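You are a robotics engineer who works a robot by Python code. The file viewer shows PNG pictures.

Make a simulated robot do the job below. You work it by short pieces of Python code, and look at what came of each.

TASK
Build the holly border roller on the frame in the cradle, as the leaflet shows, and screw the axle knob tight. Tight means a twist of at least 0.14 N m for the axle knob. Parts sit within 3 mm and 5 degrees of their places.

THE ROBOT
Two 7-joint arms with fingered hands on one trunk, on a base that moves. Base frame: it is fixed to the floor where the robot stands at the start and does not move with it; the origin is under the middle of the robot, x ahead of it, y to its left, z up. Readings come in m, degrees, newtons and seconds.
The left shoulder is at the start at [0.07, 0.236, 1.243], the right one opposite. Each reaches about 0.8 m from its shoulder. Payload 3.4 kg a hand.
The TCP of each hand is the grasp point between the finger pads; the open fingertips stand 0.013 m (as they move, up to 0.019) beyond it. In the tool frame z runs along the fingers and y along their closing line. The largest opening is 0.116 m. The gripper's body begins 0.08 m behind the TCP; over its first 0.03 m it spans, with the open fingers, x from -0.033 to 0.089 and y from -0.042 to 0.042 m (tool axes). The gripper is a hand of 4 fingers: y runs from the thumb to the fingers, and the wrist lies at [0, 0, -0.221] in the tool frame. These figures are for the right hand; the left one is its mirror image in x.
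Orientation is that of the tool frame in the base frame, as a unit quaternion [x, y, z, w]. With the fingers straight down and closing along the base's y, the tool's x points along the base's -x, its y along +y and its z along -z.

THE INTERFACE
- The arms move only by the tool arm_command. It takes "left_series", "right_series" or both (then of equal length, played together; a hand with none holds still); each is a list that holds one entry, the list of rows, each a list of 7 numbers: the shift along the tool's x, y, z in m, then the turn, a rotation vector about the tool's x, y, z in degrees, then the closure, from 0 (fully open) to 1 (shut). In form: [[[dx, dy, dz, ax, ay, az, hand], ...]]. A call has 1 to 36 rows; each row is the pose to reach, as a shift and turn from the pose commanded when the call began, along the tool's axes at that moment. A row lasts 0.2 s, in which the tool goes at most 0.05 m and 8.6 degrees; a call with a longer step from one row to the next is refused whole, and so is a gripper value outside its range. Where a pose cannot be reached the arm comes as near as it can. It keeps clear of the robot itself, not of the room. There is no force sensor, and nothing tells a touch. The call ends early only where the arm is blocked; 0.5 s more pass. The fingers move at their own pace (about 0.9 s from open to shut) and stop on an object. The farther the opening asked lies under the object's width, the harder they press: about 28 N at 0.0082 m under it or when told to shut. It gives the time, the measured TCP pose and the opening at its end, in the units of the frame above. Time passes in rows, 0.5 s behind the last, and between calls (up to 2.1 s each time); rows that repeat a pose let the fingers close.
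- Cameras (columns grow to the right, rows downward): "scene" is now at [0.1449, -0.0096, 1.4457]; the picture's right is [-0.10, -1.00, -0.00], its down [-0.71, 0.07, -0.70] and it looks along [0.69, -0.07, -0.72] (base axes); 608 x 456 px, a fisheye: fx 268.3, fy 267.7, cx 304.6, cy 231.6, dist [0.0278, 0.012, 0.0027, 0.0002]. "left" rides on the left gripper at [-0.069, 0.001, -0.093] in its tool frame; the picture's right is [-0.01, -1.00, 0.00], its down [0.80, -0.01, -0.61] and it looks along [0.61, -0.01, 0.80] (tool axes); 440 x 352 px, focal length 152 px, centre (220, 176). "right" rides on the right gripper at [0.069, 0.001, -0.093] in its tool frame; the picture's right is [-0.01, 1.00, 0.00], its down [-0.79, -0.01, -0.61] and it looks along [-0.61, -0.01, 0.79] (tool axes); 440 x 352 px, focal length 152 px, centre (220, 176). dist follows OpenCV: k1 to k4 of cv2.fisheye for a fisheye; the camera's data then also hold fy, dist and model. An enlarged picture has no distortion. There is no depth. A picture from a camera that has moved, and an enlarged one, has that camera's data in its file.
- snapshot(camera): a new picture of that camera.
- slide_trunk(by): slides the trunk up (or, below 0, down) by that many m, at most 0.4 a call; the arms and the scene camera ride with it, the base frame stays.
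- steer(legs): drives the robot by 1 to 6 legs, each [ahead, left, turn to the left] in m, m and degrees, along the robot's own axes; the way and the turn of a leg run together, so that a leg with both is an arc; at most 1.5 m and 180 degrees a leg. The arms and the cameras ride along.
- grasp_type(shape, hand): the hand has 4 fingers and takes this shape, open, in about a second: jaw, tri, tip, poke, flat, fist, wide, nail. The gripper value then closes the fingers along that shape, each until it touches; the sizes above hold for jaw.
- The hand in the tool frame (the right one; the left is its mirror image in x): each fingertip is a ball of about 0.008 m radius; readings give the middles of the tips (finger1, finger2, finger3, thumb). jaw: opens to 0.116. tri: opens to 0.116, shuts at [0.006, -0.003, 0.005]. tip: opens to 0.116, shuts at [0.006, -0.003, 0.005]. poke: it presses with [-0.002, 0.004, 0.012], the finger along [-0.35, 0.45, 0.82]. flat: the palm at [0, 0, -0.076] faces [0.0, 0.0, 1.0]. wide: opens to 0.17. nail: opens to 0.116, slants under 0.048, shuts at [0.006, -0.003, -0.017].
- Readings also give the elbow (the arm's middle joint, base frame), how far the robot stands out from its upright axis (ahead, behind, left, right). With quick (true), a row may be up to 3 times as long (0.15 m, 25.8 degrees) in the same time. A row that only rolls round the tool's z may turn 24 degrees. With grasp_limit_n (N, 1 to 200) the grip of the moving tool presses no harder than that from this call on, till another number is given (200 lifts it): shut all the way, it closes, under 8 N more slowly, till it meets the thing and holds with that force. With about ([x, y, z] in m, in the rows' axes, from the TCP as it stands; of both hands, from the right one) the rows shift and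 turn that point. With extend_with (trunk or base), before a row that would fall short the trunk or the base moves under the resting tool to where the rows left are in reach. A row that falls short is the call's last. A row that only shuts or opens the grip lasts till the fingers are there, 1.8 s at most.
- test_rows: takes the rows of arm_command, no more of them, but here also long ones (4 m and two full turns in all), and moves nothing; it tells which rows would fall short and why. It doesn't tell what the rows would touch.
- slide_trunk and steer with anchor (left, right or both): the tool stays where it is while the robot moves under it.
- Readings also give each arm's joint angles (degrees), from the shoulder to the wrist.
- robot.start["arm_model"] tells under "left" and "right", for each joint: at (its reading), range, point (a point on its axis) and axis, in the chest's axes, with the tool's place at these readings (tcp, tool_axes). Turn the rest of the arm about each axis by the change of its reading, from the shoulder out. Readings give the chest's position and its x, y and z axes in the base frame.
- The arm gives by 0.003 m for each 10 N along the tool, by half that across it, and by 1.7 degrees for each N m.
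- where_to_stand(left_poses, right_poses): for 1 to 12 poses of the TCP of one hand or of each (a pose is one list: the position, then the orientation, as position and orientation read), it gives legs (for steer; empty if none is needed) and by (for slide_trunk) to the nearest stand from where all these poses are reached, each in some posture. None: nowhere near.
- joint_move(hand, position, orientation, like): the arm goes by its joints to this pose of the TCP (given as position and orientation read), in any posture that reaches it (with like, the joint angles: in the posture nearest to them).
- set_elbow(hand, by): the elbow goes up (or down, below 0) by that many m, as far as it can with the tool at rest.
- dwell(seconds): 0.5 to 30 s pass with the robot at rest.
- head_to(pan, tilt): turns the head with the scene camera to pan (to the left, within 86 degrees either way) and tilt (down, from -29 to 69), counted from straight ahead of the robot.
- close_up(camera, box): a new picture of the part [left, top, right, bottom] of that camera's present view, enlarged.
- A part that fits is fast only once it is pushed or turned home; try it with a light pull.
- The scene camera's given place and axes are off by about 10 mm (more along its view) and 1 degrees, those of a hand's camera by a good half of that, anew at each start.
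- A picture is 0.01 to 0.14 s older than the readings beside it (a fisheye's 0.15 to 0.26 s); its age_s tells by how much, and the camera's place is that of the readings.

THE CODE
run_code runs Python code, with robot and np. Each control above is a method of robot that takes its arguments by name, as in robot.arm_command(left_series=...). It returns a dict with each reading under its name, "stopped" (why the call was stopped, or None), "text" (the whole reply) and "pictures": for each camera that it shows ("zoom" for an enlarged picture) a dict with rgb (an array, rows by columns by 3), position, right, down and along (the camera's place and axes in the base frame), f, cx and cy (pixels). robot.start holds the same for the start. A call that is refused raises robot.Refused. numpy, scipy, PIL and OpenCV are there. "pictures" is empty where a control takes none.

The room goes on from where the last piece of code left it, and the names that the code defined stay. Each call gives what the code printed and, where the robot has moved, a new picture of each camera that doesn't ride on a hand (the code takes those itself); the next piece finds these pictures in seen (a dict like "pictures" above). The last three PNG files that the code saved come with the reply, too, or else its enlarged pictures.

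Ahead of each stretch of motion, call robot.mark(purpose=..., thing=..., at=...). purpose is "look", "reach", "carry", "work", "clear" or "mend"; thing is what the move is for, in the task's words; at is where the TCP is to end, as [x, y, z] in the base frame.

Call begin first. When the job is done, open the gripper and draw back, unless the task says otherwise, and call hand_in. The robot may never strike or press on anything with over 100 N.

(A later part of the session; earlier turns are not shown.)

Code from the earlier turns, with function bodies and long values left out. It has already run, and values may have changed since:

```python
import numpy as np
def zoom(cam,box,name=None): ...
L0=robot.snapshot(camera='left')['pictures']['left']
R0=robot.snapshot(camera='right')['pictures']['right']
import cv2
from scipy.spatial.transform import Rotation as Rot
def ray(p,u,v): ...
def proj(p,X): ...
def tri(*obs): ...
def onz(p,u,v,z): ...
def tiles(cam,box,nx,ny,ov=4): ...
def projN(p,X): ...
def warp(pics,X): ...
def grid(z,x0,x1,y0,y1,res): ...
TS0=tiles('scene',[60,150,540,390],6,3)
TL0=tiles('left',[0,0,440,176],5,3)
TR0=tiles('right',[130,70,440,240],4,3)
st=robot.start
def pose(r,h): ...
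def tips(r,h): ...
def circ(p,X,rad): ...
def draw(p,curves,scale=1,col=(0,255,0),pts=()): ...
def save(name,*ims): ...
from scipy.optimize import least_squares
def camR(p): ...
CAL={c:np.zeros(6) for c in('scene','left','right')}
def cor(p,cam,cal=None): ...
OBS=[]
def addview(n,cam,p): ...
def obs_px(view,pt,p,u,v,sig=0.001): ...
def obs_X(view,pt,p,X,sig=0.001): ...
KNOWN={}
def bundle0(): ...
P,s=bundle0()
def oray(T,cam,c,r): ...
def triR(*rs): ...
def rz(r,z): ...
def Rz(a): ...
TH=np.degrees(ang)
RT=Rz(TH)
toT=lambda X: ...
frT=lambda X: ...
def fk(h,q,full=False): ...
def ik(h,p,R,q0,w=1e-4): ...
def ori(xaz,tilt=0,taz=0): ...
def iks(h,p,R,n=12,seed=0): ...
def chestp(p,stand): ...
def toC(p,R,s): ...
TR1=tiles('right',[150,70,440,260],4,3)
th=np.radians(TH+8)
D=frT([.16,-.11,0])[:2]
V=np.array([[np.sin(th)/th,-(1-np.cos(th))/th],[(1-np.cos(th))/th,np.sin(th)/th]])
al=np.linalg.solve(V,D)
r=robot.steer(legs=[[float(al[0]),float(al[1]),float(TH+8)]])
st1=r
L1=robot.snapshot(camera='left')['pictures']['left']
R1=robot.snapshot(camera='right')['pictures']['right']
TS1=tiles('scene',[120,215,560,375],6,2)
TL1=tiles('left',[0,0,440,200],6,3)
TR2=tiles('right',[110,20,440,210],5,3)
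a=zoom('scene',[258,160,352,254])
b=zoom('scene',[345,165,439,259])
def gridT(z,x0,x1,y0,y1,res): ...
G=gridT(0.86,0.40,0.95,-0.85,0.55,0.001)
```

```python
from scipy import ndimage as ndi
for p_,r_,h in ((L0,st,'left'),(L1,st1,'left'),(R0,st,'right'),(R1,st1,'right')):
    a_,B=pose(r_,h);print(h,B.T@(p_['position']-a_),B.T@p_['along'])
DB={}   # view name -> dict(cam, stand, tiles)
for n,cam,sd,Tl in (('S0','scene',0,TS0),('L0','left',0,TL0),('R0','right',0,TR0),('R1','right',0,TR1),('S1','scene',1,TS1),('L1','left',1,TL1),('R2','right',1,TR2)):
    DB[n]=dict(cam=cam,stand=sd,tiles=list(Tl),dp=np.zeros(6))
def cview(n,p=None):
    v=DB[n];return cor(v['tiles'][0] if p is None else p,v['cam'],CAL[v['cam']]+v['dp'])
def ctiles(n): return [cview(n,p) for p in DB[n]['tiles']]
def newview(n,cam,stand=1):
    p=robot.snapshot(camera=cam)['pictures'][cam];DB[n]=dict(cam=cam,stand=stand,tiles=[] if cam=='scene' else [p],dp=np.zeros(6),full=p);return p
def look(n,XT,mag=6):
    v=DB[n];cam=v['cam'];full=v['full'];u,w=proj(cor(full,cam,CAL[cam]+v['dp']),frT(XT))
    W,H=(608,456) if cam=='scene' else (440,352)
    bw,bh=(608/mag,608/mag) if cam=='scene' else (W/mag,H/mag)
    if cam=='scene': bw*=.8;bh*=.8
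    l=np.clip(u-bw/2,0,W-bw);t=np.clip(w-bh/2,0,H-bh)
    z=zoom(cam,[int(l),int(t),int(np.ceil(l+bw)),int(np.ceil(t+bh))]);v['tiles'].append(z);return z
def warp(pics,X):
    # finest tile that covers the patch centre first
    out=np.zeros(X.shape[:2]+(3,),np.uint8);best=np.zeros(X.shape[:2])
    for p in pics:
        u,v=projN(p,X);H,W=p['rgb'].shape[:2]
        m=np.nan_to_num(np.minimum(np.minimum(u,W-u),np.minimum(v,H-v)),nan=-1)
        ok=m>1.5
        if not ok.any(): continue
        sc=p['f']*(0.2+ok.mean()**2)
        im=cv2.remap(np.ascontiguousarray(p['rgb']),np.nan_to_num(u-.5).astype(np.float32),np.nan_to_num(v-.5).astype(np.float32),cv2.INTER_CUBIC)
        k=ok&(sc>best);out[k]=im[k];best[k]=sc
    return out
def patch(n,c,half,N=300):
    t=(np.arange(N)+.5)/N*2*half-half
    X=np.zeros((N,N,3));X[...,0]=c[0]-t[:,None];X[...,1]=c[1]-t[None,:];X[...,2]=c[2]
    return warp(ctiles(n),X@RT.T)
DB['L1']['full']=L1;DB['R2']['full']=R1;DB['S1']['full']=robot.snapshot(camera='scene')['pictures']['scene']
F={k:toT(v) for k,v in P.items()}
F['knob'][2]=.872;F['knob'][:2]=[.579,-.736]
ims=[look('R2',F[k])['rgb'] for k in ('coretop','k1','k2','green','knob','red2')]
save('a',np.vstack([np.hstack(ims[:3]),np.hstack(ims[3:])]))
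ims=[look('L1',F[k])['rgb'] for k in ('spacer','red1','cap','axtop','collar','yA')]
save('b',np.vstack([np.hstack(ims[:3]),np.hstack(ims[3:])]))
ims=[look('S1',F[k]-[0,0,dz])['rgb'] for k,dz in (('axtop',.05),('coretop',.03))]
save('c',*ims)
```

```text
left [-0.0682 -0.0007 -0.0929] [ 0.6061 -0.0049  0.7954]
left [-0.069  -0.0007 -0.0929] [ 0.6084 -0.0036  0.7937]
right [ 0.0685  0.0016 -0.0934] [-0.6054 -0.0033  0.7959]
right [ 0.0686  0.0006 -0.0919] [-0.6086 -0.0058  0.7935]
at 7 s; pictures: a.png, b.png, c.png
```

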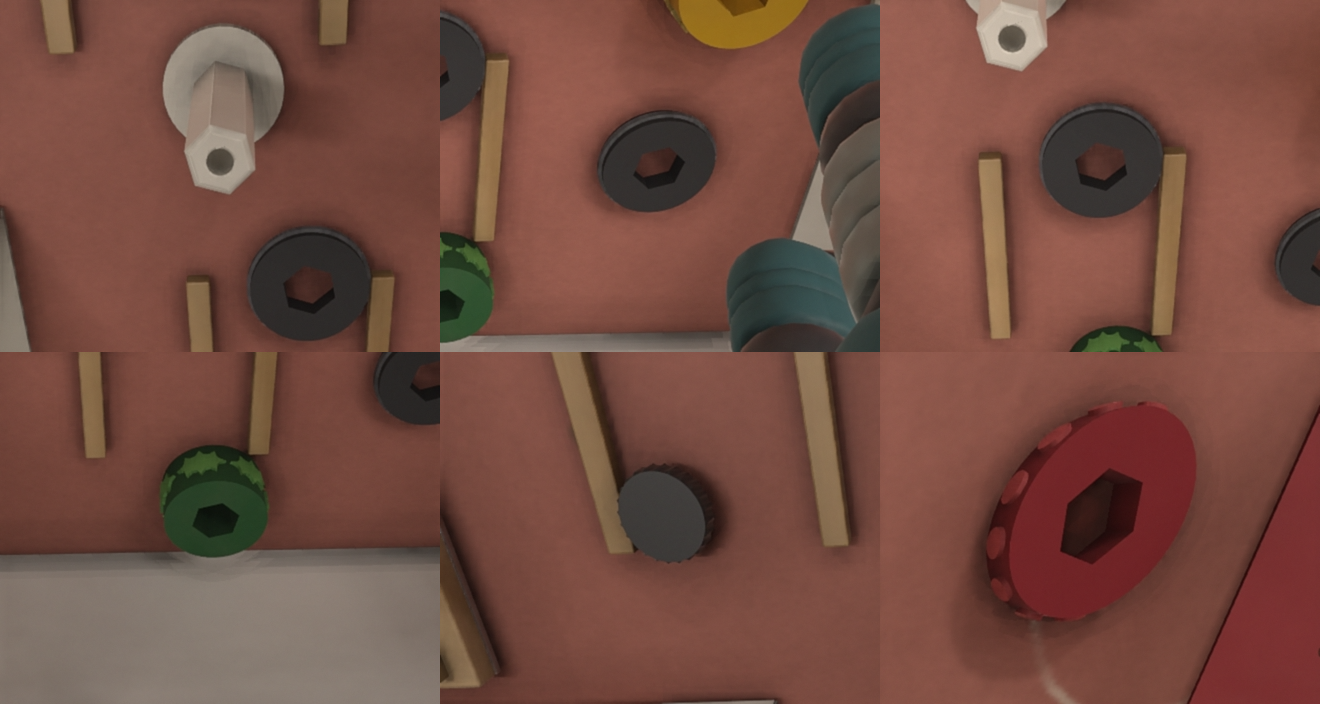

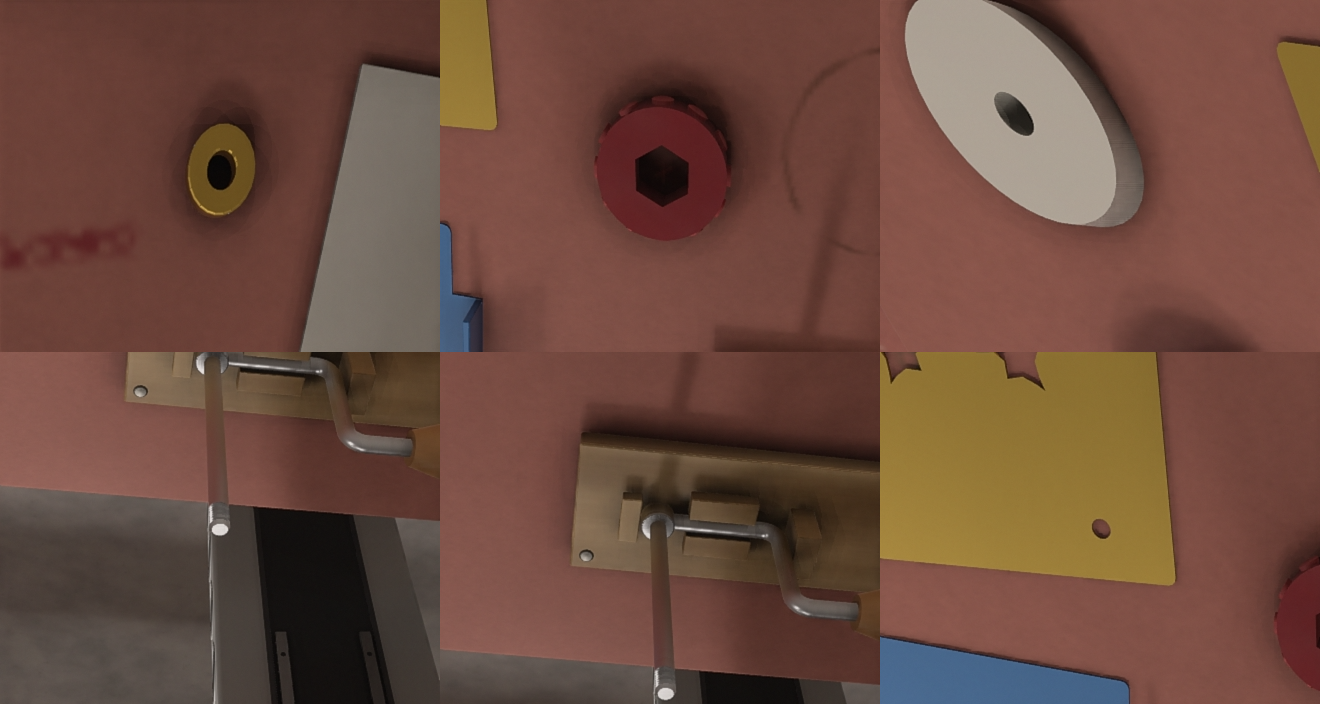

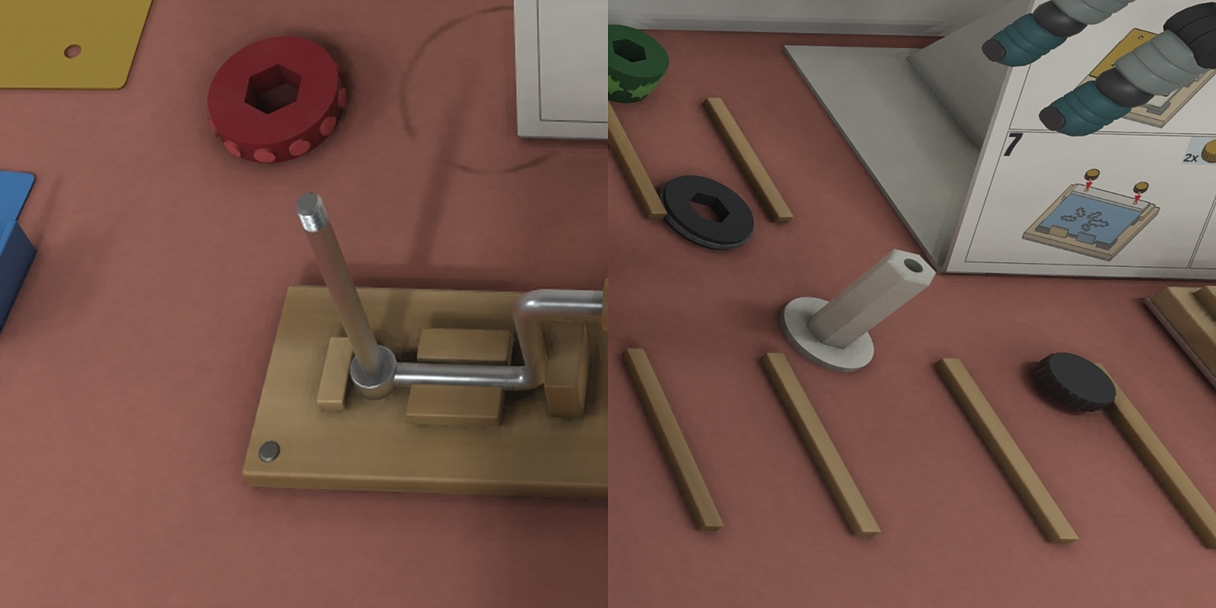

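```python
def shape_pts(kind,r,a=0,n=72):
    "points and outward normals in the bench x,y plane; hex: r = apothem, a = azimuth of a flat's normal (deg)"
    if kind=='c':
        t=np.linspace(0,2*np.pi,n,endpoint=False);N=np.stack([np.cos(t),np.sin(t)],1);return N*r,N
    m=n//6;P_=[];N_=[]
    for k in range(6):
        t=np.radians(a+60*k);nn=np.array([np.cos(t),np.sin(t)]);tt=np.array([-nn[1],nn[0]])
        for s_ in np.linspace(-.42,.42,m): P_.append(nn*r+tt*s_*r);N_.append(nn)
    return np.array(P_),np.array(N_)
def fitshape(im,half,kind,r,a=None,search=.005,mask=None,fixr=False,wid=(.0009,.0005,.0004),c0=(0,0),sm=.00018):
    N=im.shape[0];res=2*half/N;I=ndi.gaussian_filter(np.sqrt(im.astype(float)),(sm/res,sm/res,0))
    Gx=-np.gradient(I,axis=0);Gy=-np.gradient(I,axis=1)
    def g(pts,nr):
        rr=(half-pts[...,0])/res-.5;cc=(half-pts[...,1])/res-.5
        return np.sqrt(sum((ndi.map_coordinates(Gx[...,k],[rr,cc],order=1)*nr[...,0]+ndi.map_coordinates(Gy[...,k],[rr,cc],order=1)*nr[...,1])**2 for k in range(3)))
    c=np.array(c0,float);best=None
    def keep(p,nr):
        if mask is None: return p,nr
        az=np.degrees(np.arctan2(p[:,1],p[:,0]));k=mask(az);return p[k],nr[k]
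    if search>0:
        st_=max(res,search/22);s_=np.arange(-search,search+1e-9,st_);C=np.stack(np.meshgrid(s_,s_,indexing='ij'),-1).reshape(-1,2)+c
        for aa in ([0] if kind=='c' else (np.arange(0,60,4) if a is None else [a])):
            p,nr=keep(*shape_pts(kind,r,aa,36));sc=np.sqrt(g(C[:,None,:]+p[None],np.broadcast_to(nr,(len(C),)+nr.shape))).mean(1);i=sc.argmax()
            if best is None or sc[i]>best[0]: best=(sc[i],C[i],aa)
        c=best[1];a=best[2]
    x=np.array([c[0],c[1],r,a or 0.])
    for w in wid:
        p,nr=keep(*shape_pts(kind,x[2],x[3],96));d=np.linspace(-w,w,41)
        Q=x[:2]+p[:,None,:]+d[None,:,None]*nr[:,None,:];v=g(Q,np.broadcast_to(nr[:,None,:],Q.shape))
        i=v.argmax(1);E=Q[np.arange(len(p)),i];s_=v.max(1);W=np.minimum(1,s_/np.median(s_))*((i>0)&(i<40))
        def f(y):
            D=E-y[:2]*1e-3;rr=r if fixr else y[2]*1e-3
            if kind=='c': e=np.linalg.norm(D,axis=1)-rr
            else: e=(D*(nr@Rz(y[3]-x[3])[:2,:2].T)).sum(1)-rr
            return e*1e3*W
        so=least_squares(f,np.r_[x[:3]*1e3,x[3]],loss='cauchy',f_scale=.08);x=np.r_[so.x[:2]*1e-3,r if fixr else so.x[2]*1e-3,so.x[3]]
    good=float(np.mean((np.abs(so.fun)<.15)&(W>0)))
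    return x,good
def overlay(im,half,kind,x,txt='',S=220):
    o=cv2.resize(im,(S,S),interpolation=cv2.INTER_AREA if im.shape[0]>S else cv2.INTER_CUBIC);o=(255*(o/255.)**.7).astype(np.uint8)
    p,_=shape_pts(kind,x[2],x[3],36)
    for q_ in p+x[:2]: cv2.circle(o,(int(((half-q_[1])/2/half*S-.5)*16),int(((half-q_[0])/2/half*S-.5)*16)),6,(0,255,0),-1,cv2.LINE_AA,4)
    cv2.putText(o,txt,(2,12),0,.4,(255,255,0),1);return o
def montage(name,ims,nc=7):
    ims=list(ims)
    while len(ims)%nc: ims.append(np.zeros_like(ims[0]))
    save(name,np.vstack([np.hstack(ims[i:i+nc]) for i in range(0,len(ims),nc)]))
MEAS={}
def measure(n,k,search=.005,store=True,**kw):
    kind,r=SH[k][:2];half=r*1.2+max(search,.002)+.002;c=F[k].copy();im=patch(n,c,half,260)
    if (im.max(2)==0).mean()>.25: return None
    x,good=fitshape(im,half,kind,r,search=search,**kw)
    X=c+[x[0],x[1],0];cv=cview(n);d=frT(X)-cv['position'];D=np.linalg.norm(d)
    m=dict(d=camR(cv).T@d/D,rr=x[2]/D,a=x[3]%60,good=good,X=X,r=x[2],D=D,im=overlay(im,half,kind,x,'%s %s %.2f r%.2f'%(n,k,good,x[2]*1e3)))
    if store: MEAS[(n,k)]=m
    return m
F['bH2']=np.array([.503,.354,.8605]);F['yB']=toT(P['yB'])
SH={k:('c',.003) for k in ('yA','yB','bH','bH2','rH','rHl')}
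SH.update({k:('h',.0100) for k in ('red1','red2','green','k1','k2','yel','blue')})
SH.update(scrL=('c',.0034),scrR=('c',.0034),spacer=('c',.0098),cap=('c',.0042),coretop=('c',.0043),axtop=('c',.003),knob=('c',.0148))
vis={'S0':list(SH),'S1':list(SH),'L0':['yA','yB','bH','rH','rHl','red1','red2','axtop'],'R0':['yA','rH','red1','red2','green','k1','k2','yel','scrL','scrR','coretop','knob'],
'R1':['rH','rHl','knob'],'L1':['yA','yB','bH','rH','red1','red2','yel','blue','scrL','spacer','cap','axtop'],'R2':['rH','rHl','red2','green','k1','k2','yel','coretop','knob']}
ims=[]
for n in vis:
    for k in vis[n]:
        m=measure(n,k,search=.008)
        if m: ims.append(m['im'])
montage('a',ims[:35]);montage('b',ims[35:63]);montage('c',ims[63:])
```

```text
at 7 s; pictures: a.png, b.png, c.png
```

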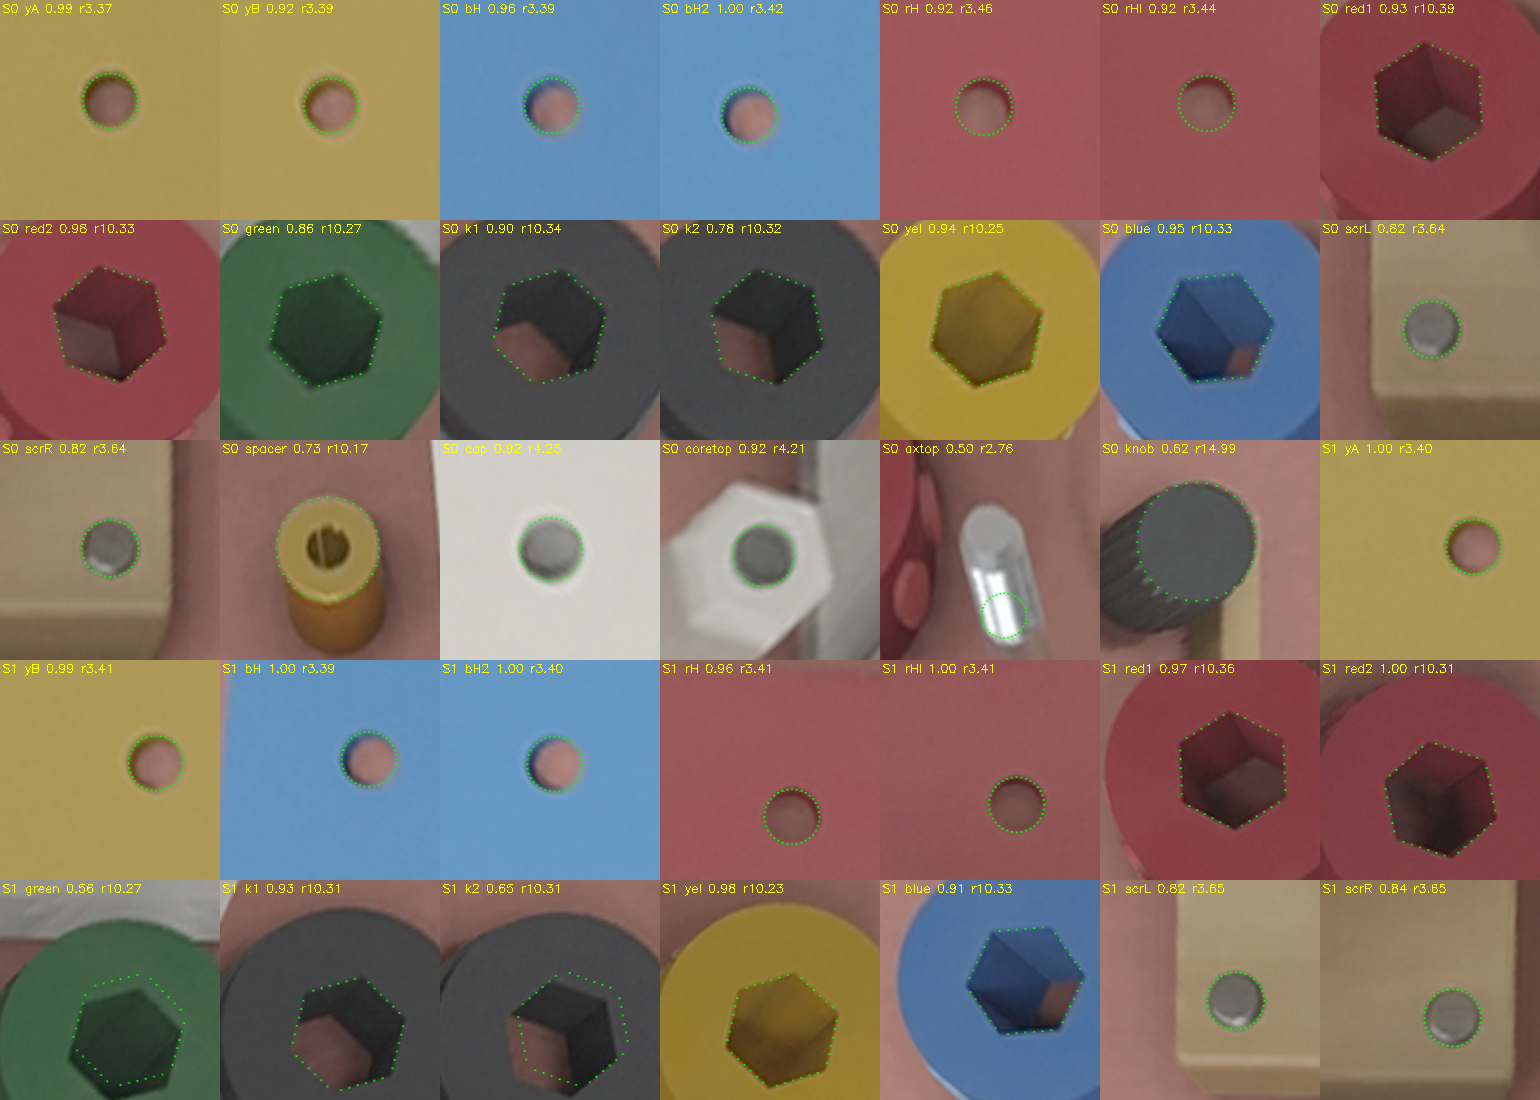

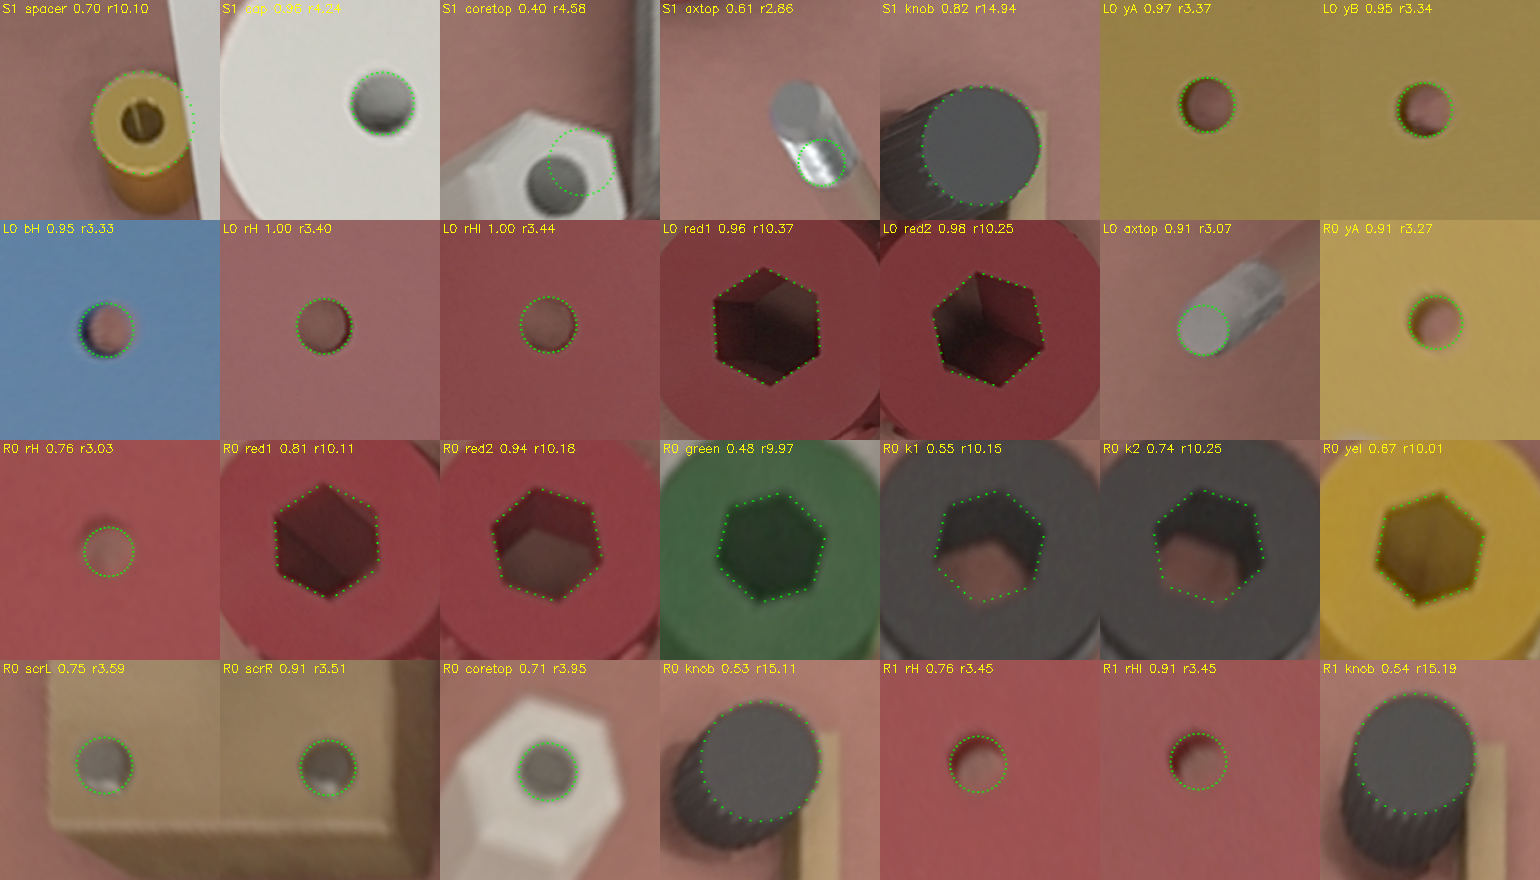

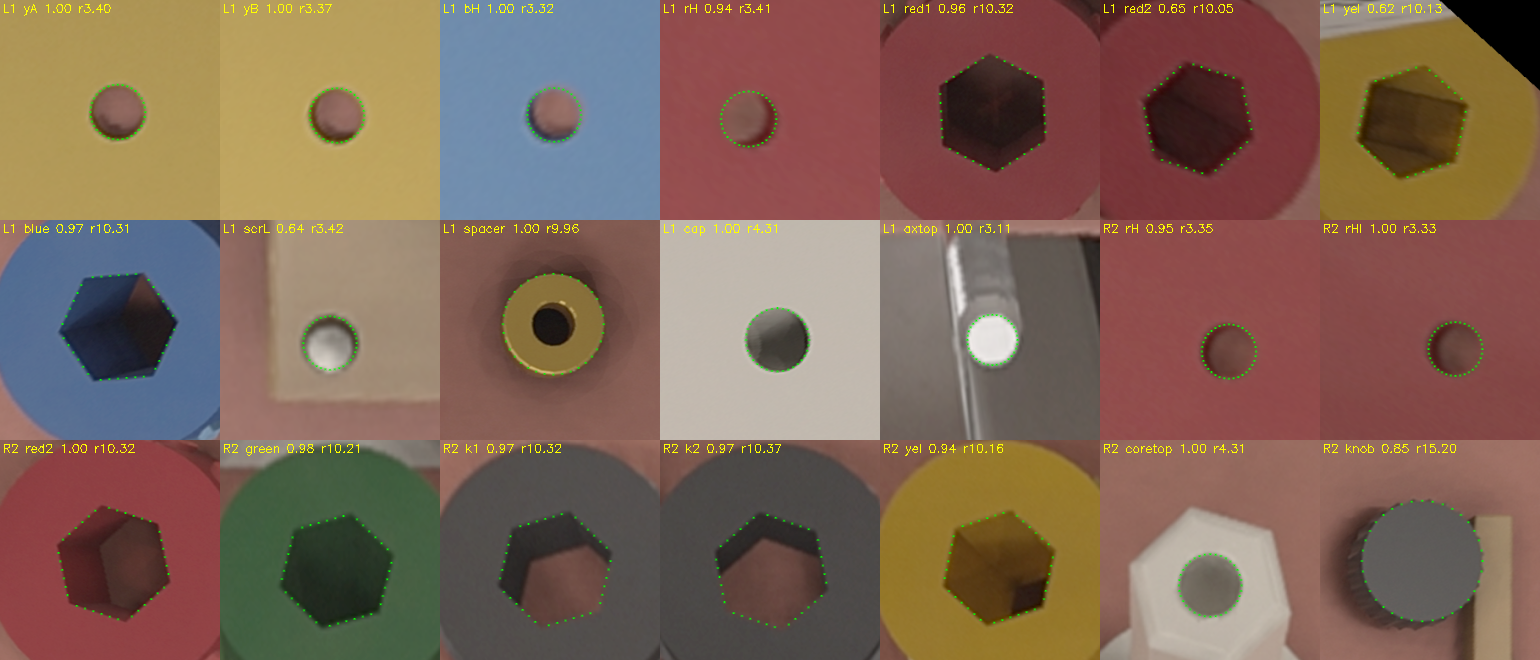

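```python
for key in (('S0','axtop'),('S1','axtop'),('S1','green'),('S1','k2'),('S1','coretop'),('R0','rH')): MEAS.pop(key,None)
TIPOBS=[o for o in OBS if o[1] in KNOWN]
SOFF={0:np.zeros(3)}
PLANE={'yA','yB','bH','bH2','rH','rHl'}
REF=1
def bundle(verbose=True,vp=(.0003,.0008)):
    cams=['scene','left','right'];ks=sorted({k for n,k in MEAS});vs=sorted({n for n,k in MEAS});sts=sorted({DB[n]['stand'] for n in vs}-{REF})
    ki={k:i for i,k in enumerate(ks)};vi={n:i for i,n in enumerate(vs)}
    o1=18;o2=o1+6*len(vs);o3=o2+3*len(sts);o4=o3+3*len(ks)
    base={n:(np.array(DB[n]['tiles'][0]['position'],float),camR(DB[n]['tiles'][0])) for n in vs}
    M=list(MEAS.items());mv=np.array([vi[n] for (n,k),m in M]);mk=np.array([ki[k] for (n,k),m in M]);md=np.array([m['d'] for _,m in M])
    ms=np.array([m.get('sig',(.00008/m['D']+.0002))*(1 if m['good']>.88 else 2.5) for _,m in M])
    def poses(x,stand=True):
        O=[];Rr=[]
        for n in vs:
            c=x[6*cams.index(DB[n]['cam']):][:6]+x[o1+6*vi[n]:][:6];o,R=base[n];o=o+R@c[:3];R=R@Rot.from_rotvec(c[3:]).as_matrix()
            if stand and DB[n]['stand']!=REF:
                s_=x[o2+3*sts.index(DB[n]['stand']):][:3];Q=Rot.from_rotvec([0,0,s_[2]]).as_matrix();o=Q@o+[s_[0],s_[1],0];R=Q@R
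            O.append(o);Rr.append(R)
        return np.array(O),np.array(Rr)
    def res(x):
        O,Rr=poses(x);X=x[o3:o4].reshape(-1,3)
        w=np.einsum('nji,nj->ni',Rr[mv],X[mk]-O[mv]);w/=np.linalg.norm(w,axis=1)[:,None]
        r=[(np.cross(w,md)/ms[:,None]).ravel()]
        r.append([(X[ki[k]][2]-x[o4])/.0002 for k in PLANE if k in ki])
        r.append(x[:6]/[.007,.007,.012,.012,.012,.012]);r.append(x[6:18]/np.tile([.0035,.0035,.005,.007,.007,.007],2))
        r.append(x[o1:o2]/np.tile([vp[0]]*3+[vp[1]]*3,len(vs)));r.append(x[o2:o3]/np.tile([.005,.005,.008],len(sts)))
        O0,R0_=poses(x,False);dy,dz=x[o4+1:o4+3];t=[]
        for v,pt,d,s_ in TIPOBS:
            w=R0_[vi[v]].T@(KNOWN[pt][0]+[0,dy*(1 if KNOWN[pt][2]<2 else -1),dz]-O0[vi[v]]);t+=list(np.cross(w/np.linalg.norm(w),d)/s_)
        r+=[t,[dy/.002,dz/.003]]
        return np.concatenate(r)
    x0=np.r_[np.concatenate([CAL[c] for c in cams]),np.zeros(o3-o1),np.concatenate([frT(F[k]) for k in ks]),.8605,0,0]
    s=least_squares(res,x0,x_scale=.001,loss='soft_l1',f_scale=2,diff_step=None);x=s.x;sd=np.sqrt(np.diag(np.linalg.inv(s.jac.T@s.jac)))
    for i,c in enumerate(cams):
        CAL[c]=x[6*i:6*i+6].copy()
        if verbose: print(c,(CAL[c][:3]*1e3).round(2),np.degrees(CAL[c][3:]).round(2),'sd',(sd[6*i:6*i+3]*1e3).round(2),np.degrees(sd[6*i+3:6*i+6]).round(2))
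    O,Rr=poses(x)
    for n in vs:
        o,R=base[n];DB[n]['dp']=np.r_[R.T@(O[vi[n]]-o),Rot.from_matrix(R.T@Rr[vi[n]]).as_rotvec()]-CAL[DB[n]['cam']]
        d=x[o1+6*vi[n]:][:6]
        if verbose>1: print('  ',n,(d[:3]*1e3).round(2),np.degrees(d[3:]).round(2))
    for k in ks: F[k]=toT(x[o3+3*ki[k]:][:3])
    e=np.linalg.norm(s.fun[:3*len(M)].reshape(-1,3),axis=1)
    if verbose: print('stand',x[o2:o3],'zt',x[o4].round(5),sd[o4].round(5),'cost',round(s.cost,1),'n',len(M),'worst',[(M[i][0],round(e[i],1)) for i in np.argsort(-e)[:5]])
    return {k:sd[o3+3*ki[k]:][:3] for k in ks}
sdv=bundle(2)
for k in sdv: print(k,F[k],(sdv[k]*1e3).round(2))
```

```text
scene [ -7.35   3.72 -14.11] [-1.04 -1.07 -0.76] sd [1.19 1.84 1.87] [0.1  0.12 0.11]
left [ 1.05 -6.2   3.28] [-0.45  0.53  0.3 ] sd [0.79 1.59 1.96] [0.11 0.08 0.09]
right [-1.18 -0.2  -4.74] [ 0.14 -0.17 -0.46] sd [0.88 1.55 2.03] [0.09 0.09 0.09]
   L0 [-0.29 -0.   -0.04] [-0.   -0.02 -0.02]
   L1 [ 0.3  -0.03  0.06] [-0.    0.03  0.02]
   R0 [0.03 0.02 0.11] [-0.01  0.01 -0.06]
   R1 [-0.09 -0.02  0.1 ] [ 0.   -0.05 -0.01]
   R2 [ 0.06 -0.   -0.24] [0.01 0.03 0.07]
   S0 [ 0.2   0.09 -0.09] [-0.05  0.12  0.13]
   S1 [-0.22 -0.08  0.08] [ 0.05 -0.14 -0.14]
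stand [-0.0011  0.0003 -0.0039] zt 0.8603 0.00243 cost 34.1 n 78 worst [(('S0', 'rHl'), np.float64(0.8)), (('R2', 'rHl'), np.float64(0.8)), (('R0', 'red2'), np.float64(0.7)), (('S0', 'scrL'), np.float64(0.7)), (('S0', 'coretop'), np.float64(0.6))]
axtop [0.5422 0.062  0.9926] [0.9  0.83 2.4 ]
bH [0.6112 0.3451 0.8603] [1.28 1.26 2.44]
bH2 [0.5013 0.354  0.8603] [1.3  1.29 2.44]
blue [0.7057 0.4173 0.873 ] [1.37 1.46 2.46]
cap [0.7868 0.4318 0.868 ] [1.4  1.6  2.49]
coretop [ 0.6051 -0.6151  0.9385] [1.05 0.85 2.49]
green [ 0.8097 -0.5722  0.8863] [1.36 0.93 2.67]
k1 [ 0.7422 -0.4716  0.8684] [0.99 0.77 2.5 ]
k2 [ 0.689  -0.5816  0.8682] [1.14 0.86 2.63]
knob [ 0.575  -0.7336  0.8734] [1.32 1.06 2.58]
rH [ 0.5992 -0.3114  0.8603] [0.83 0.67 2.43]
rHl [ 0.601  -0.2014  0.8603] [0.81 0.66 2.44]
red1 [0.6607 0.1263 0.873 ] [0.98 0.9  2.43]
red2 [ 0.5105 -0.3973  0.8728] [0.87 0.73 2.41]
scrL [0.5161 0.0943 0.8709] [1.   0.92 2.47]
scrR [ 0.5143 -0.1303  0.8717] [0.89 0.82 2.54]
spacer [0.8129 0.0621 0.8688] [1.   0.88 2.56]
yA [0.685  0.2189 0.8603] [1.1  1.05 2.44]
yB [0.6829 0.3293 0.8603] [1.25 1.26 2.44]
yel [ 0.6467 -0.4593  0.8869] [0.91 0.73 2.44]
at 7 s; pictures: none, as the robot has not moved
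```

```python
from scipy.spatial.transform import Slerp
LAST={'r':st1}
def upd(r):
    LAST['r']=r
    if r.get('stopped'): print('STOPPED',r['stopped'])
    return r
def poseT(h,r=None):
    p,R=pose(r or LAST['r'],h);return RT.T@p,RT.T@R
def tipsT(h): return tips(LAST['r'],h)@RT
def status(h):
    r=LAST['r'];p,R=poseT(h)
    print(h,'t',r['t'],'T',p,'xaz %.1f'%np.degrees(np.arctan2(R[1,0],R[0,0])),'z',R[:,2],'w',r[h+'_grip_width'],'q',r[h+'_joint angles'],'chest z',r['chest position'][2])
GRIP={'left':0.,'right':0.}
def plan(h,wps,v=.04,w=7.5,blend=.04,acc=3,start=None,g0=None):
    "wps: (pos, R, closure) in the bench frame; corners are rounded; returns rows"
    p0,R0_=start or poseT(h);Pn=[p0]+[np.array(a[0],float) for a in wps];Rs=[R0_];gs=[GRIP[h] if g0 is None else g0]
    for a in wps: Rs.append(Rs[-1] if a[1] is None else a[1]);gs.append(gs[-1] if a[2] is None else a[2])
    Rq=Rot.from_matrix(Rs);n=len(wps)
    vs=v if np.ndim(v) else [v]*n
    dur=np.array([max(np.linalg.norm(Pn[i+1]-Pn[i])/vs[i],np.degrees((Rq[i].inv()*Rq[i+1]).magnitude())/w,.05) for i in range(n)])
    tk=np.r_[0,np.cumsum(dur)];dt=.02;pad=acc/2+.1
    t=np.arange(-pad-acc,tk[-1]+pad+acc,dt);tc=np.clip(t,0,tk[-1])
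    X=np.stack([np.interp(tc,tk,np.array(Pn)[:,k]) for k in range(3)],1);q=Slerp(tk,Rq)(tc).as_quat()
    for i in range(1,len(q)):
        if q[i]@q[i-1]<0:q[i]*=-1
    k=max(1,int(acc/dt));X=ndi.uniform_filter1d(X,k,axis=0,mode='nearest');q=ndi.uniform_filter1d(q,k,axis=0,mode='nearest');g=np.interp(tc,tk,gs)
    N=int(np.ceil(tk[-1]+acc));ts=-acc/2+(np.arange(1,N+1))*(tk[-1]+acc)/N;idx=np.clip(np.round((ts-t[0])/dt).astype(int),0,len(t)-1);idx[-1]=len(t)-1
    rows=[]
    for i in idx:
        R=Rot.from_quat(q[i]).as_matrix();rows.append([*map(float,R0_.T@(X[i]-p0)),*map(float,np.degrees(Rot.from_matrix(R0_.T@R).as_rotvec())),float(np.clip(g[i],0,1))])
    return rows
def run(h,rows,**kw):
    r=upd(robot.arm_command(**{h+'_series':[rows]},**kw));GRIP[h]=rows[-1][6];status(h);return r
def test(h,rows): print(len(rows),'rows:',robot.test_rows(**{h+'_series':[rows]})['text'])
def mark(purpose,thing,XT): robot.mark(purpose=purpose,thing=thing,at=[float(x) for x in frT(XT)])
mark('reach','spacer',[.76,.125,1.0])
upd(robot.slide_trunk(by=-0.05));status('left');status('right')
r=upd(robot.grasp_type(shape='tip',hand='left'));print(r['left_fingertips'],r['left_grip_width'])
rows=plan('left',[([.745,.135,1.01],ori(-45,30,135),.62)]);test('left',rows)
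```

```text
left t 8.4 T [0.7    0.0934 1.0998] xaz -174.2 z [-0.0037  0.0025 -1.    ] w 0.1159 q [98.5, 22.5, -79.0, 63.9, -89.2, 106.2, -47.8] chest z 1.1924
right t 8.4 T [ 0.5743 -0.6069  1.0706] xaz 177.9 z [ 0.  0. -1.] w 0.1161 q [61.5, 95.1, -46.3, 92.7, -86.8, 105.1, 96.7] chest z 1.1924
[[-0.0191, 0.0655, 0.0048], [0.0191, 0.0657, 0.0047], [0.0186, -0.0668, 0.0044], [-0.0181, -0.0662, 0.0054]] 0.1159
21 rows: every row is in reach
left fingertips at the last pose, as now bent (base frame): [[0.616, 0.32, 0.996], [0.645, 0.305, 1.015], [0.703, 0.424, 1.016], [0.673, 0.439, 0.996]]
at 9 s; pictures: scene
```

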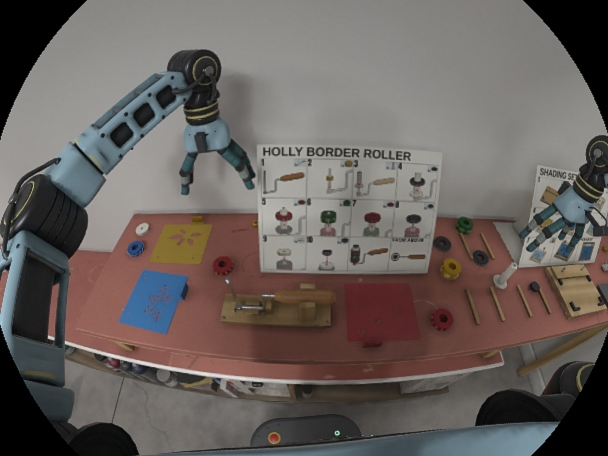

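```python
SH.update({k:('h',.01033) for k in ('red1','red2','green','k1','k2','yel','blue')});SH.update({k:('c',.0034) for k in PLANE});SH.update(axtop=('c',.0031),scrL=('c',.0036),scrR=('c',.0036),spacer=('c',.01),knob=('c',.015),cap=('c',.0043))
def survey(n,cam,keys,search=.004,stand=1,show=True,ming=.6,**kw):
    if n not in DB: newview(n,cam,stand)
    ims=[];full=cview(n,DB[n]['full']);H,W=full['rgb'].shape[:2]
    for k in keys:
        X=frT(F[k])
        if (X-full['position'])@full['along']<.02: continue
        u,w=proj(full,X)
        if not(6<u<W-6 and 6<w<H-6): continue
        D=np.linalg.norm(X-full['position']);mag=min(6,.8*H*(1 if cam!='scene' else 1.3)/(full['f']*(SH[k][1]*1.2+search+.002)*2/D*1.3))
        look(n,F[k],mag);m=measure(n,k,search=search,**kw)
        if m is None: continue
        ims.append(m['im'])
        if m['good']<ming or abs(m['r']/SH[k][1]-1)>.07: MEAS.pop((n,k),None);print('dropped',n,k)
    return ims
ims=survey('L2','left',['yA','yB','bH','red1','blue','scrL','spacer','axtop'])
ims+=survey('R3','right',['rH','red2','green','k1','k2','yel','coretop','knob'])
mark('reach','spacer',[.745,.135,1.01])
r=run('left',rows);print(np.array(r['left_fingertips']))
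p=newview('L3','left');save('a',draw(p,[],2.2));montage('b',ims,8)
```

```text
left t 14.6 T [0.7441 0.1371 1.0101] xaz -45.0 z [ 0.3533 -0.3564 -0.865 ] w 0.044 q [79.3, 45.7, -72.6, 82.2, -90.4, 69.4, 73.0] chest z 1.1924
[[-0.0193  0.0294  0.0057]
 [ 0.0194  0.0296  0.0039]
 [ 0.0195 -0.0304  0.005 ]
 [-0.0194 -0.03    0.005 ]]
at 15 s; pictures: scene, a.png, b.png
```

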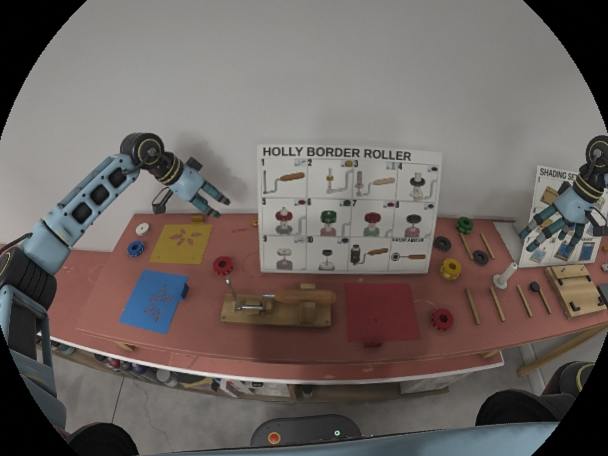

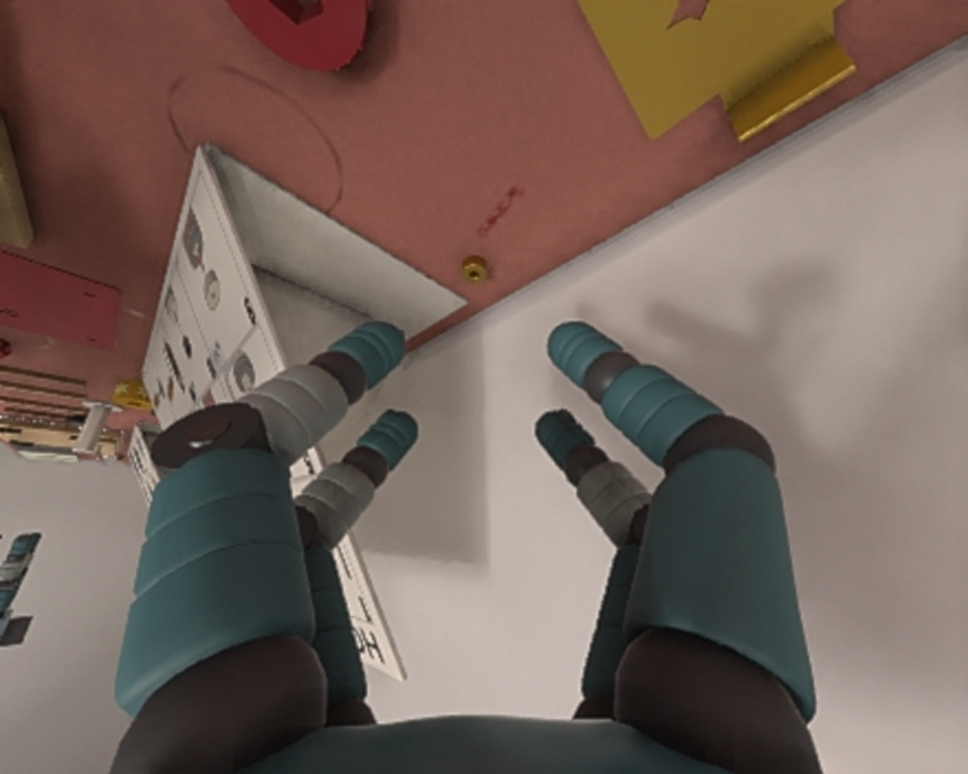

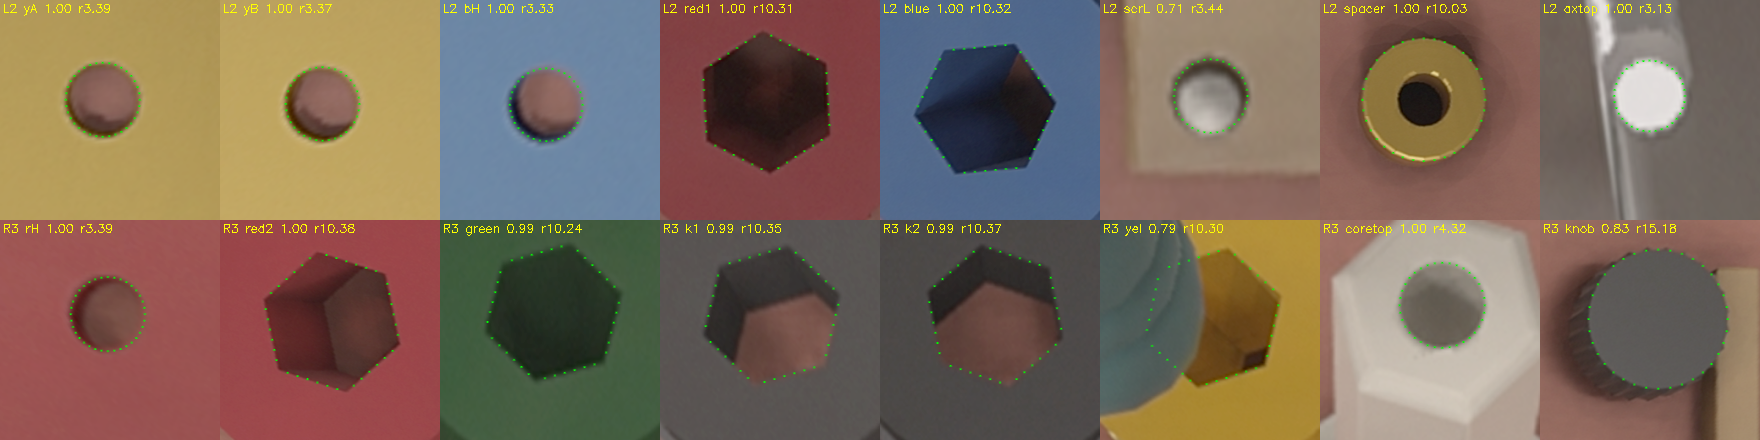

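```python
print(LAST['r']['text'])
ims=survey('L3','left',['spacer','rH','rHl'])
sdv=bundle(2);print(F['spacer'],sdv['spacer'],F['axtop']);montage('b',ims,4)
z=zoom('scene',[140,150,240,230]);save('a',z['rgb'])
```

```text
t: 14.6
left_position: [0.6577, 0.3741, 1.0101]
left_orientation: [0.941, -0.216, 0.253, 0.059]
left_grip_width: 0.044
left_shape: tip
left_fingertips: [[-0.0193, 0.0294, 0.0057], [0.0194, 0.0296, 0.0039], [0.0195, -0.0304, 0.005], [-0.0194, -0.03, 0.005]]
left_joint angles: [79.3, 45.7, -72.6, 82.2, -90.4, 69.4, 73.0]
left_elbow: [0.253, 0.4448, 1.163]
right_position: [0.7424, -0.3846, 1.0699]
right_orientation: [-0.149, 0.989, 0.0, -0.001]
right_grip_width: 0.1161
right_shape: jaw
right_fingertips: [[0.0192, 0.0655, 0.0051], [-0.0182, 0.066, 0.0051], [-0.0197, -0.066, 0.0047], [0.0183, -0.0663, 0.0048]]
right_joint angles: [61.5, 95.0, -46.3, 92.5, -86.9, 105.1, 96.6]
right_elbow: [0.4612, -0.4781, 1.2103]
left joints allow a turn about the tool's z of: [240.0, -100.0]
trunk travel left (down, up): [-0.698, 0.242]
robot x, y, heading: [0.1761, -0.0509, 25.0]
stands out: [0.668, 0.263, 0.483, 0.625]
chest position: [0.1782, -0.0458, 1.1924]
chest axes: [[0.9062, 0.4227, -0.0024], [-0.4227, 0.9063, 0.0009], [0.0025, 0.0002, 1.0]]
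head pan, tilt: [-5.5, 45.7]
scene [ -7.35   3.16 -14.36] [-0.98 -1.04 -0.72] sd [1.01 1.57 1.7 ] [0.09 0.11 0.11]
left [ 1.7  -5.5   2.23] [-0.39  0.47  0.38] sd [0.43 1.49 1.32] [0.1  0.07 0.07]
right [-0.86 -0.26 -5.34] [ 0.06 -0.19 -0.39] sd [0.85 1.33 1.72] [0.09 0.08 0.07]
   L0 [-0.5  -0.12 -0.05] [ 0.02 -0.02 -0.05]
   L1 [ 0.12 -0.21 -0.21] [ 0.03  0.08 -0.04]
   L2 [0.29 0.3  0.34] [-0.06 -0.02  0.08]
   L3 [ 0.02  0.01 -0.04] [ 0.   -0.02  0.03]
   R0 [-0.09  0.06  0.04] [-0.01  0.   -0.06]
   R1 [-0.1  -0.04  0.08] [ 0.   -0.04 -0.01]
   R2 [-0.24  0.8  -0.28] [-0.02  0.03  0.02]
   R3 [ 0.56 -0.93  0.12] [ 0.02 -0.    0.04]
   S0 [ 0.15  0.14 -0.13] [-0.07  0.12  0.15]
   S1 [-0.16 -0.14  0.12] [ 0.06 -0.14 -0.18]
stand [-0.0005  0.     -0.0029] zt 0.86157 0.00193 cost 57.1 n 97 worst [(('R3', 'coretop'), np.float64(1.5)), (('R2', 'coretop'), np.float64(1.3)), (('L1', 'spacer'), np.float64(1.3)), (('L2', 'spacer'), np.float64(1.1)), (('R0', 'red2'), np.float64(0.9))]
[0.8141 0.0616 0.8695] [0.0007 0.0003 0.0019] [0.5432 0.0616 0.9938]
at 15 s; pictures: b.png, a.png
```

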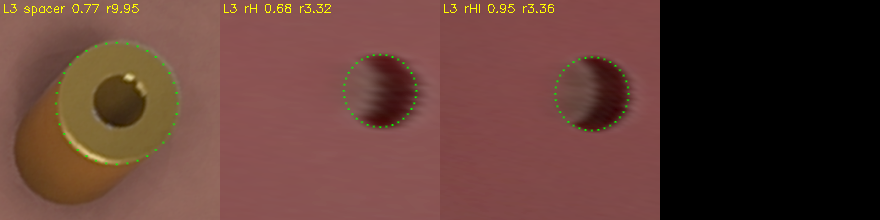

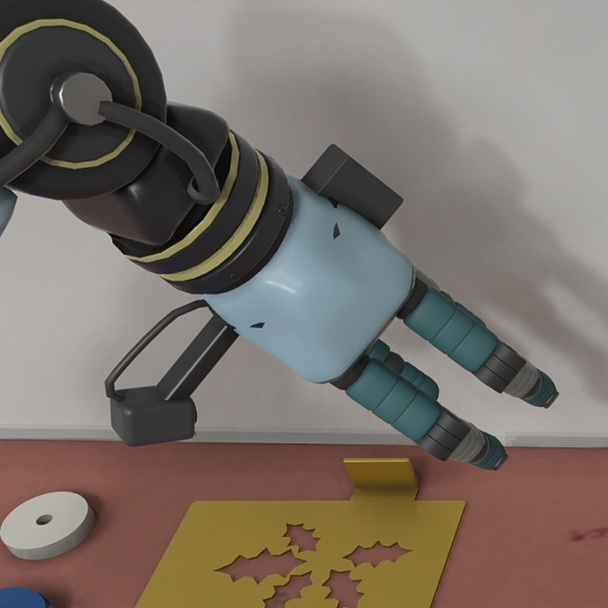

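```python
sdv=bundle(1,vp=(.0006,.001))
c3=cview('L3',DB['L3']['full'])
for uv in ((470,312),(700,186),(950,47)): print('table edge',toT(onz(c3,uv[0]/2.2,uv[1]/2.2,.86)))
print('foot corner',toT(onz(c3,467/2.2,302/2.2,.863)),'front',toT(onz(c3,205/2.2,146/2.2,.863)))
z1=look('L3',[.85,.05,.86],4);z2=look('L3',F['spacer'],6)
# wall position from the shadow is vague; use the wall/table junction at the left table end seen by the scene camera
newview('S2','scene');z3=look('S2',[.85,.5,.86],5);z4=look('S2',[.83,.1,.86],6)
save('a',z1['rgb'],z2['rgb']);save('b',z3['rgb'],z4['rgb'])
def height(n,k,r,guess):
    "depth of the lower rim below the top, from the arc that faces the camera"
    c=F[k];cp=toT(cview(n)['position']);az0=np.degrees(np.arctan2(*(cp-c)[1::-1]))
    hs=np.arange(guess-.004,guess+.004,.0001);t=np.radians(az0+np.linspace(-55,55,45));prof=[]
    X=np.stack([c[0]+r*np.cos(t)[None]+0*hs[:,None],c[1]+r*np.sin(t)[None]+0*hs[:,None],c[2]-hs[:,None]+0*t[None]],-1)
    im=warp(ctiles(n),X@RT.T).astype(float).mean(1);g=np.linalg.norm(np.gradient(ndi.gaussian_filter1d(im,2,axis=0),axis=0),axis=1);return hs[g.argmax()]
print('spacer h',height('L3','spacer',.01,.010),height('S1','spacer',.01,.010),F['spacer'])
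for k,r_,g_ in (('cap',.024,.009),('red1',.025,.014),('k1',.025,.009),('green',.025,.027),('knob',.015,.014)): print(k,height('S1',k,r_,g_),F[k])
```

```text
scene [ -7.76   3.56 -14.07] [-0.96 -1.02 -0.72] sd [1.2  1.7  1.82] [0.1  0.12 0.12]
left [ 1.66 -5.77  2.47] [-0.42  0.47  0.4 ] sd [0.54 1.57 1.41] [0.11 0.08 0.08]
right [-0.87 -0.59 -5.11] [ 0.05 -0.18 -0.38] sd [0.97 1.43 1.85] [0.1  0.09 0.09]
stand [-0.0005  0.0001 -0.0029] zt 0.86138 0.00202 cost 38.5 n 97 worst [(('R3', 'coretop'), np.float64(0.9)), (('L1', 'spacer'), np.float64(0.8)), (('S0', 'spacer'), np.float64(0.8)), (('S0', 'red1'), np.float64(0.8)), (('R2', 'coretop'), np.float64(0.8))]
table edge [0.8549 0.0132 0.86  ]
table edge [0.8629 0.2065 0.86  ]
table edge [0.8658 0.3007 0.86  ]
foot corner [0.8394 0.0256 0.863 ] front [0.6503 0.0256 0.863 ]
spacer h 0.00980000000000001 0.009500000000000008 [0.814  0.0616 0.8694]
cap 0.008200000000000008 [0.788  0.4311 0.8691]
red1 0.01489999999999997 [0.6618 0.126  0.874 ]
k1 0.008900000000000009 [ 0.7431 -0.4718  0.8697]
green 0.028899999999999964 [ 0.8106 -0.5723  0.8876]
knob 0.01719999999999996 [ 0.5758 -0.7335  0.8747]
at 15 s; pictures: a.png, b.png
```

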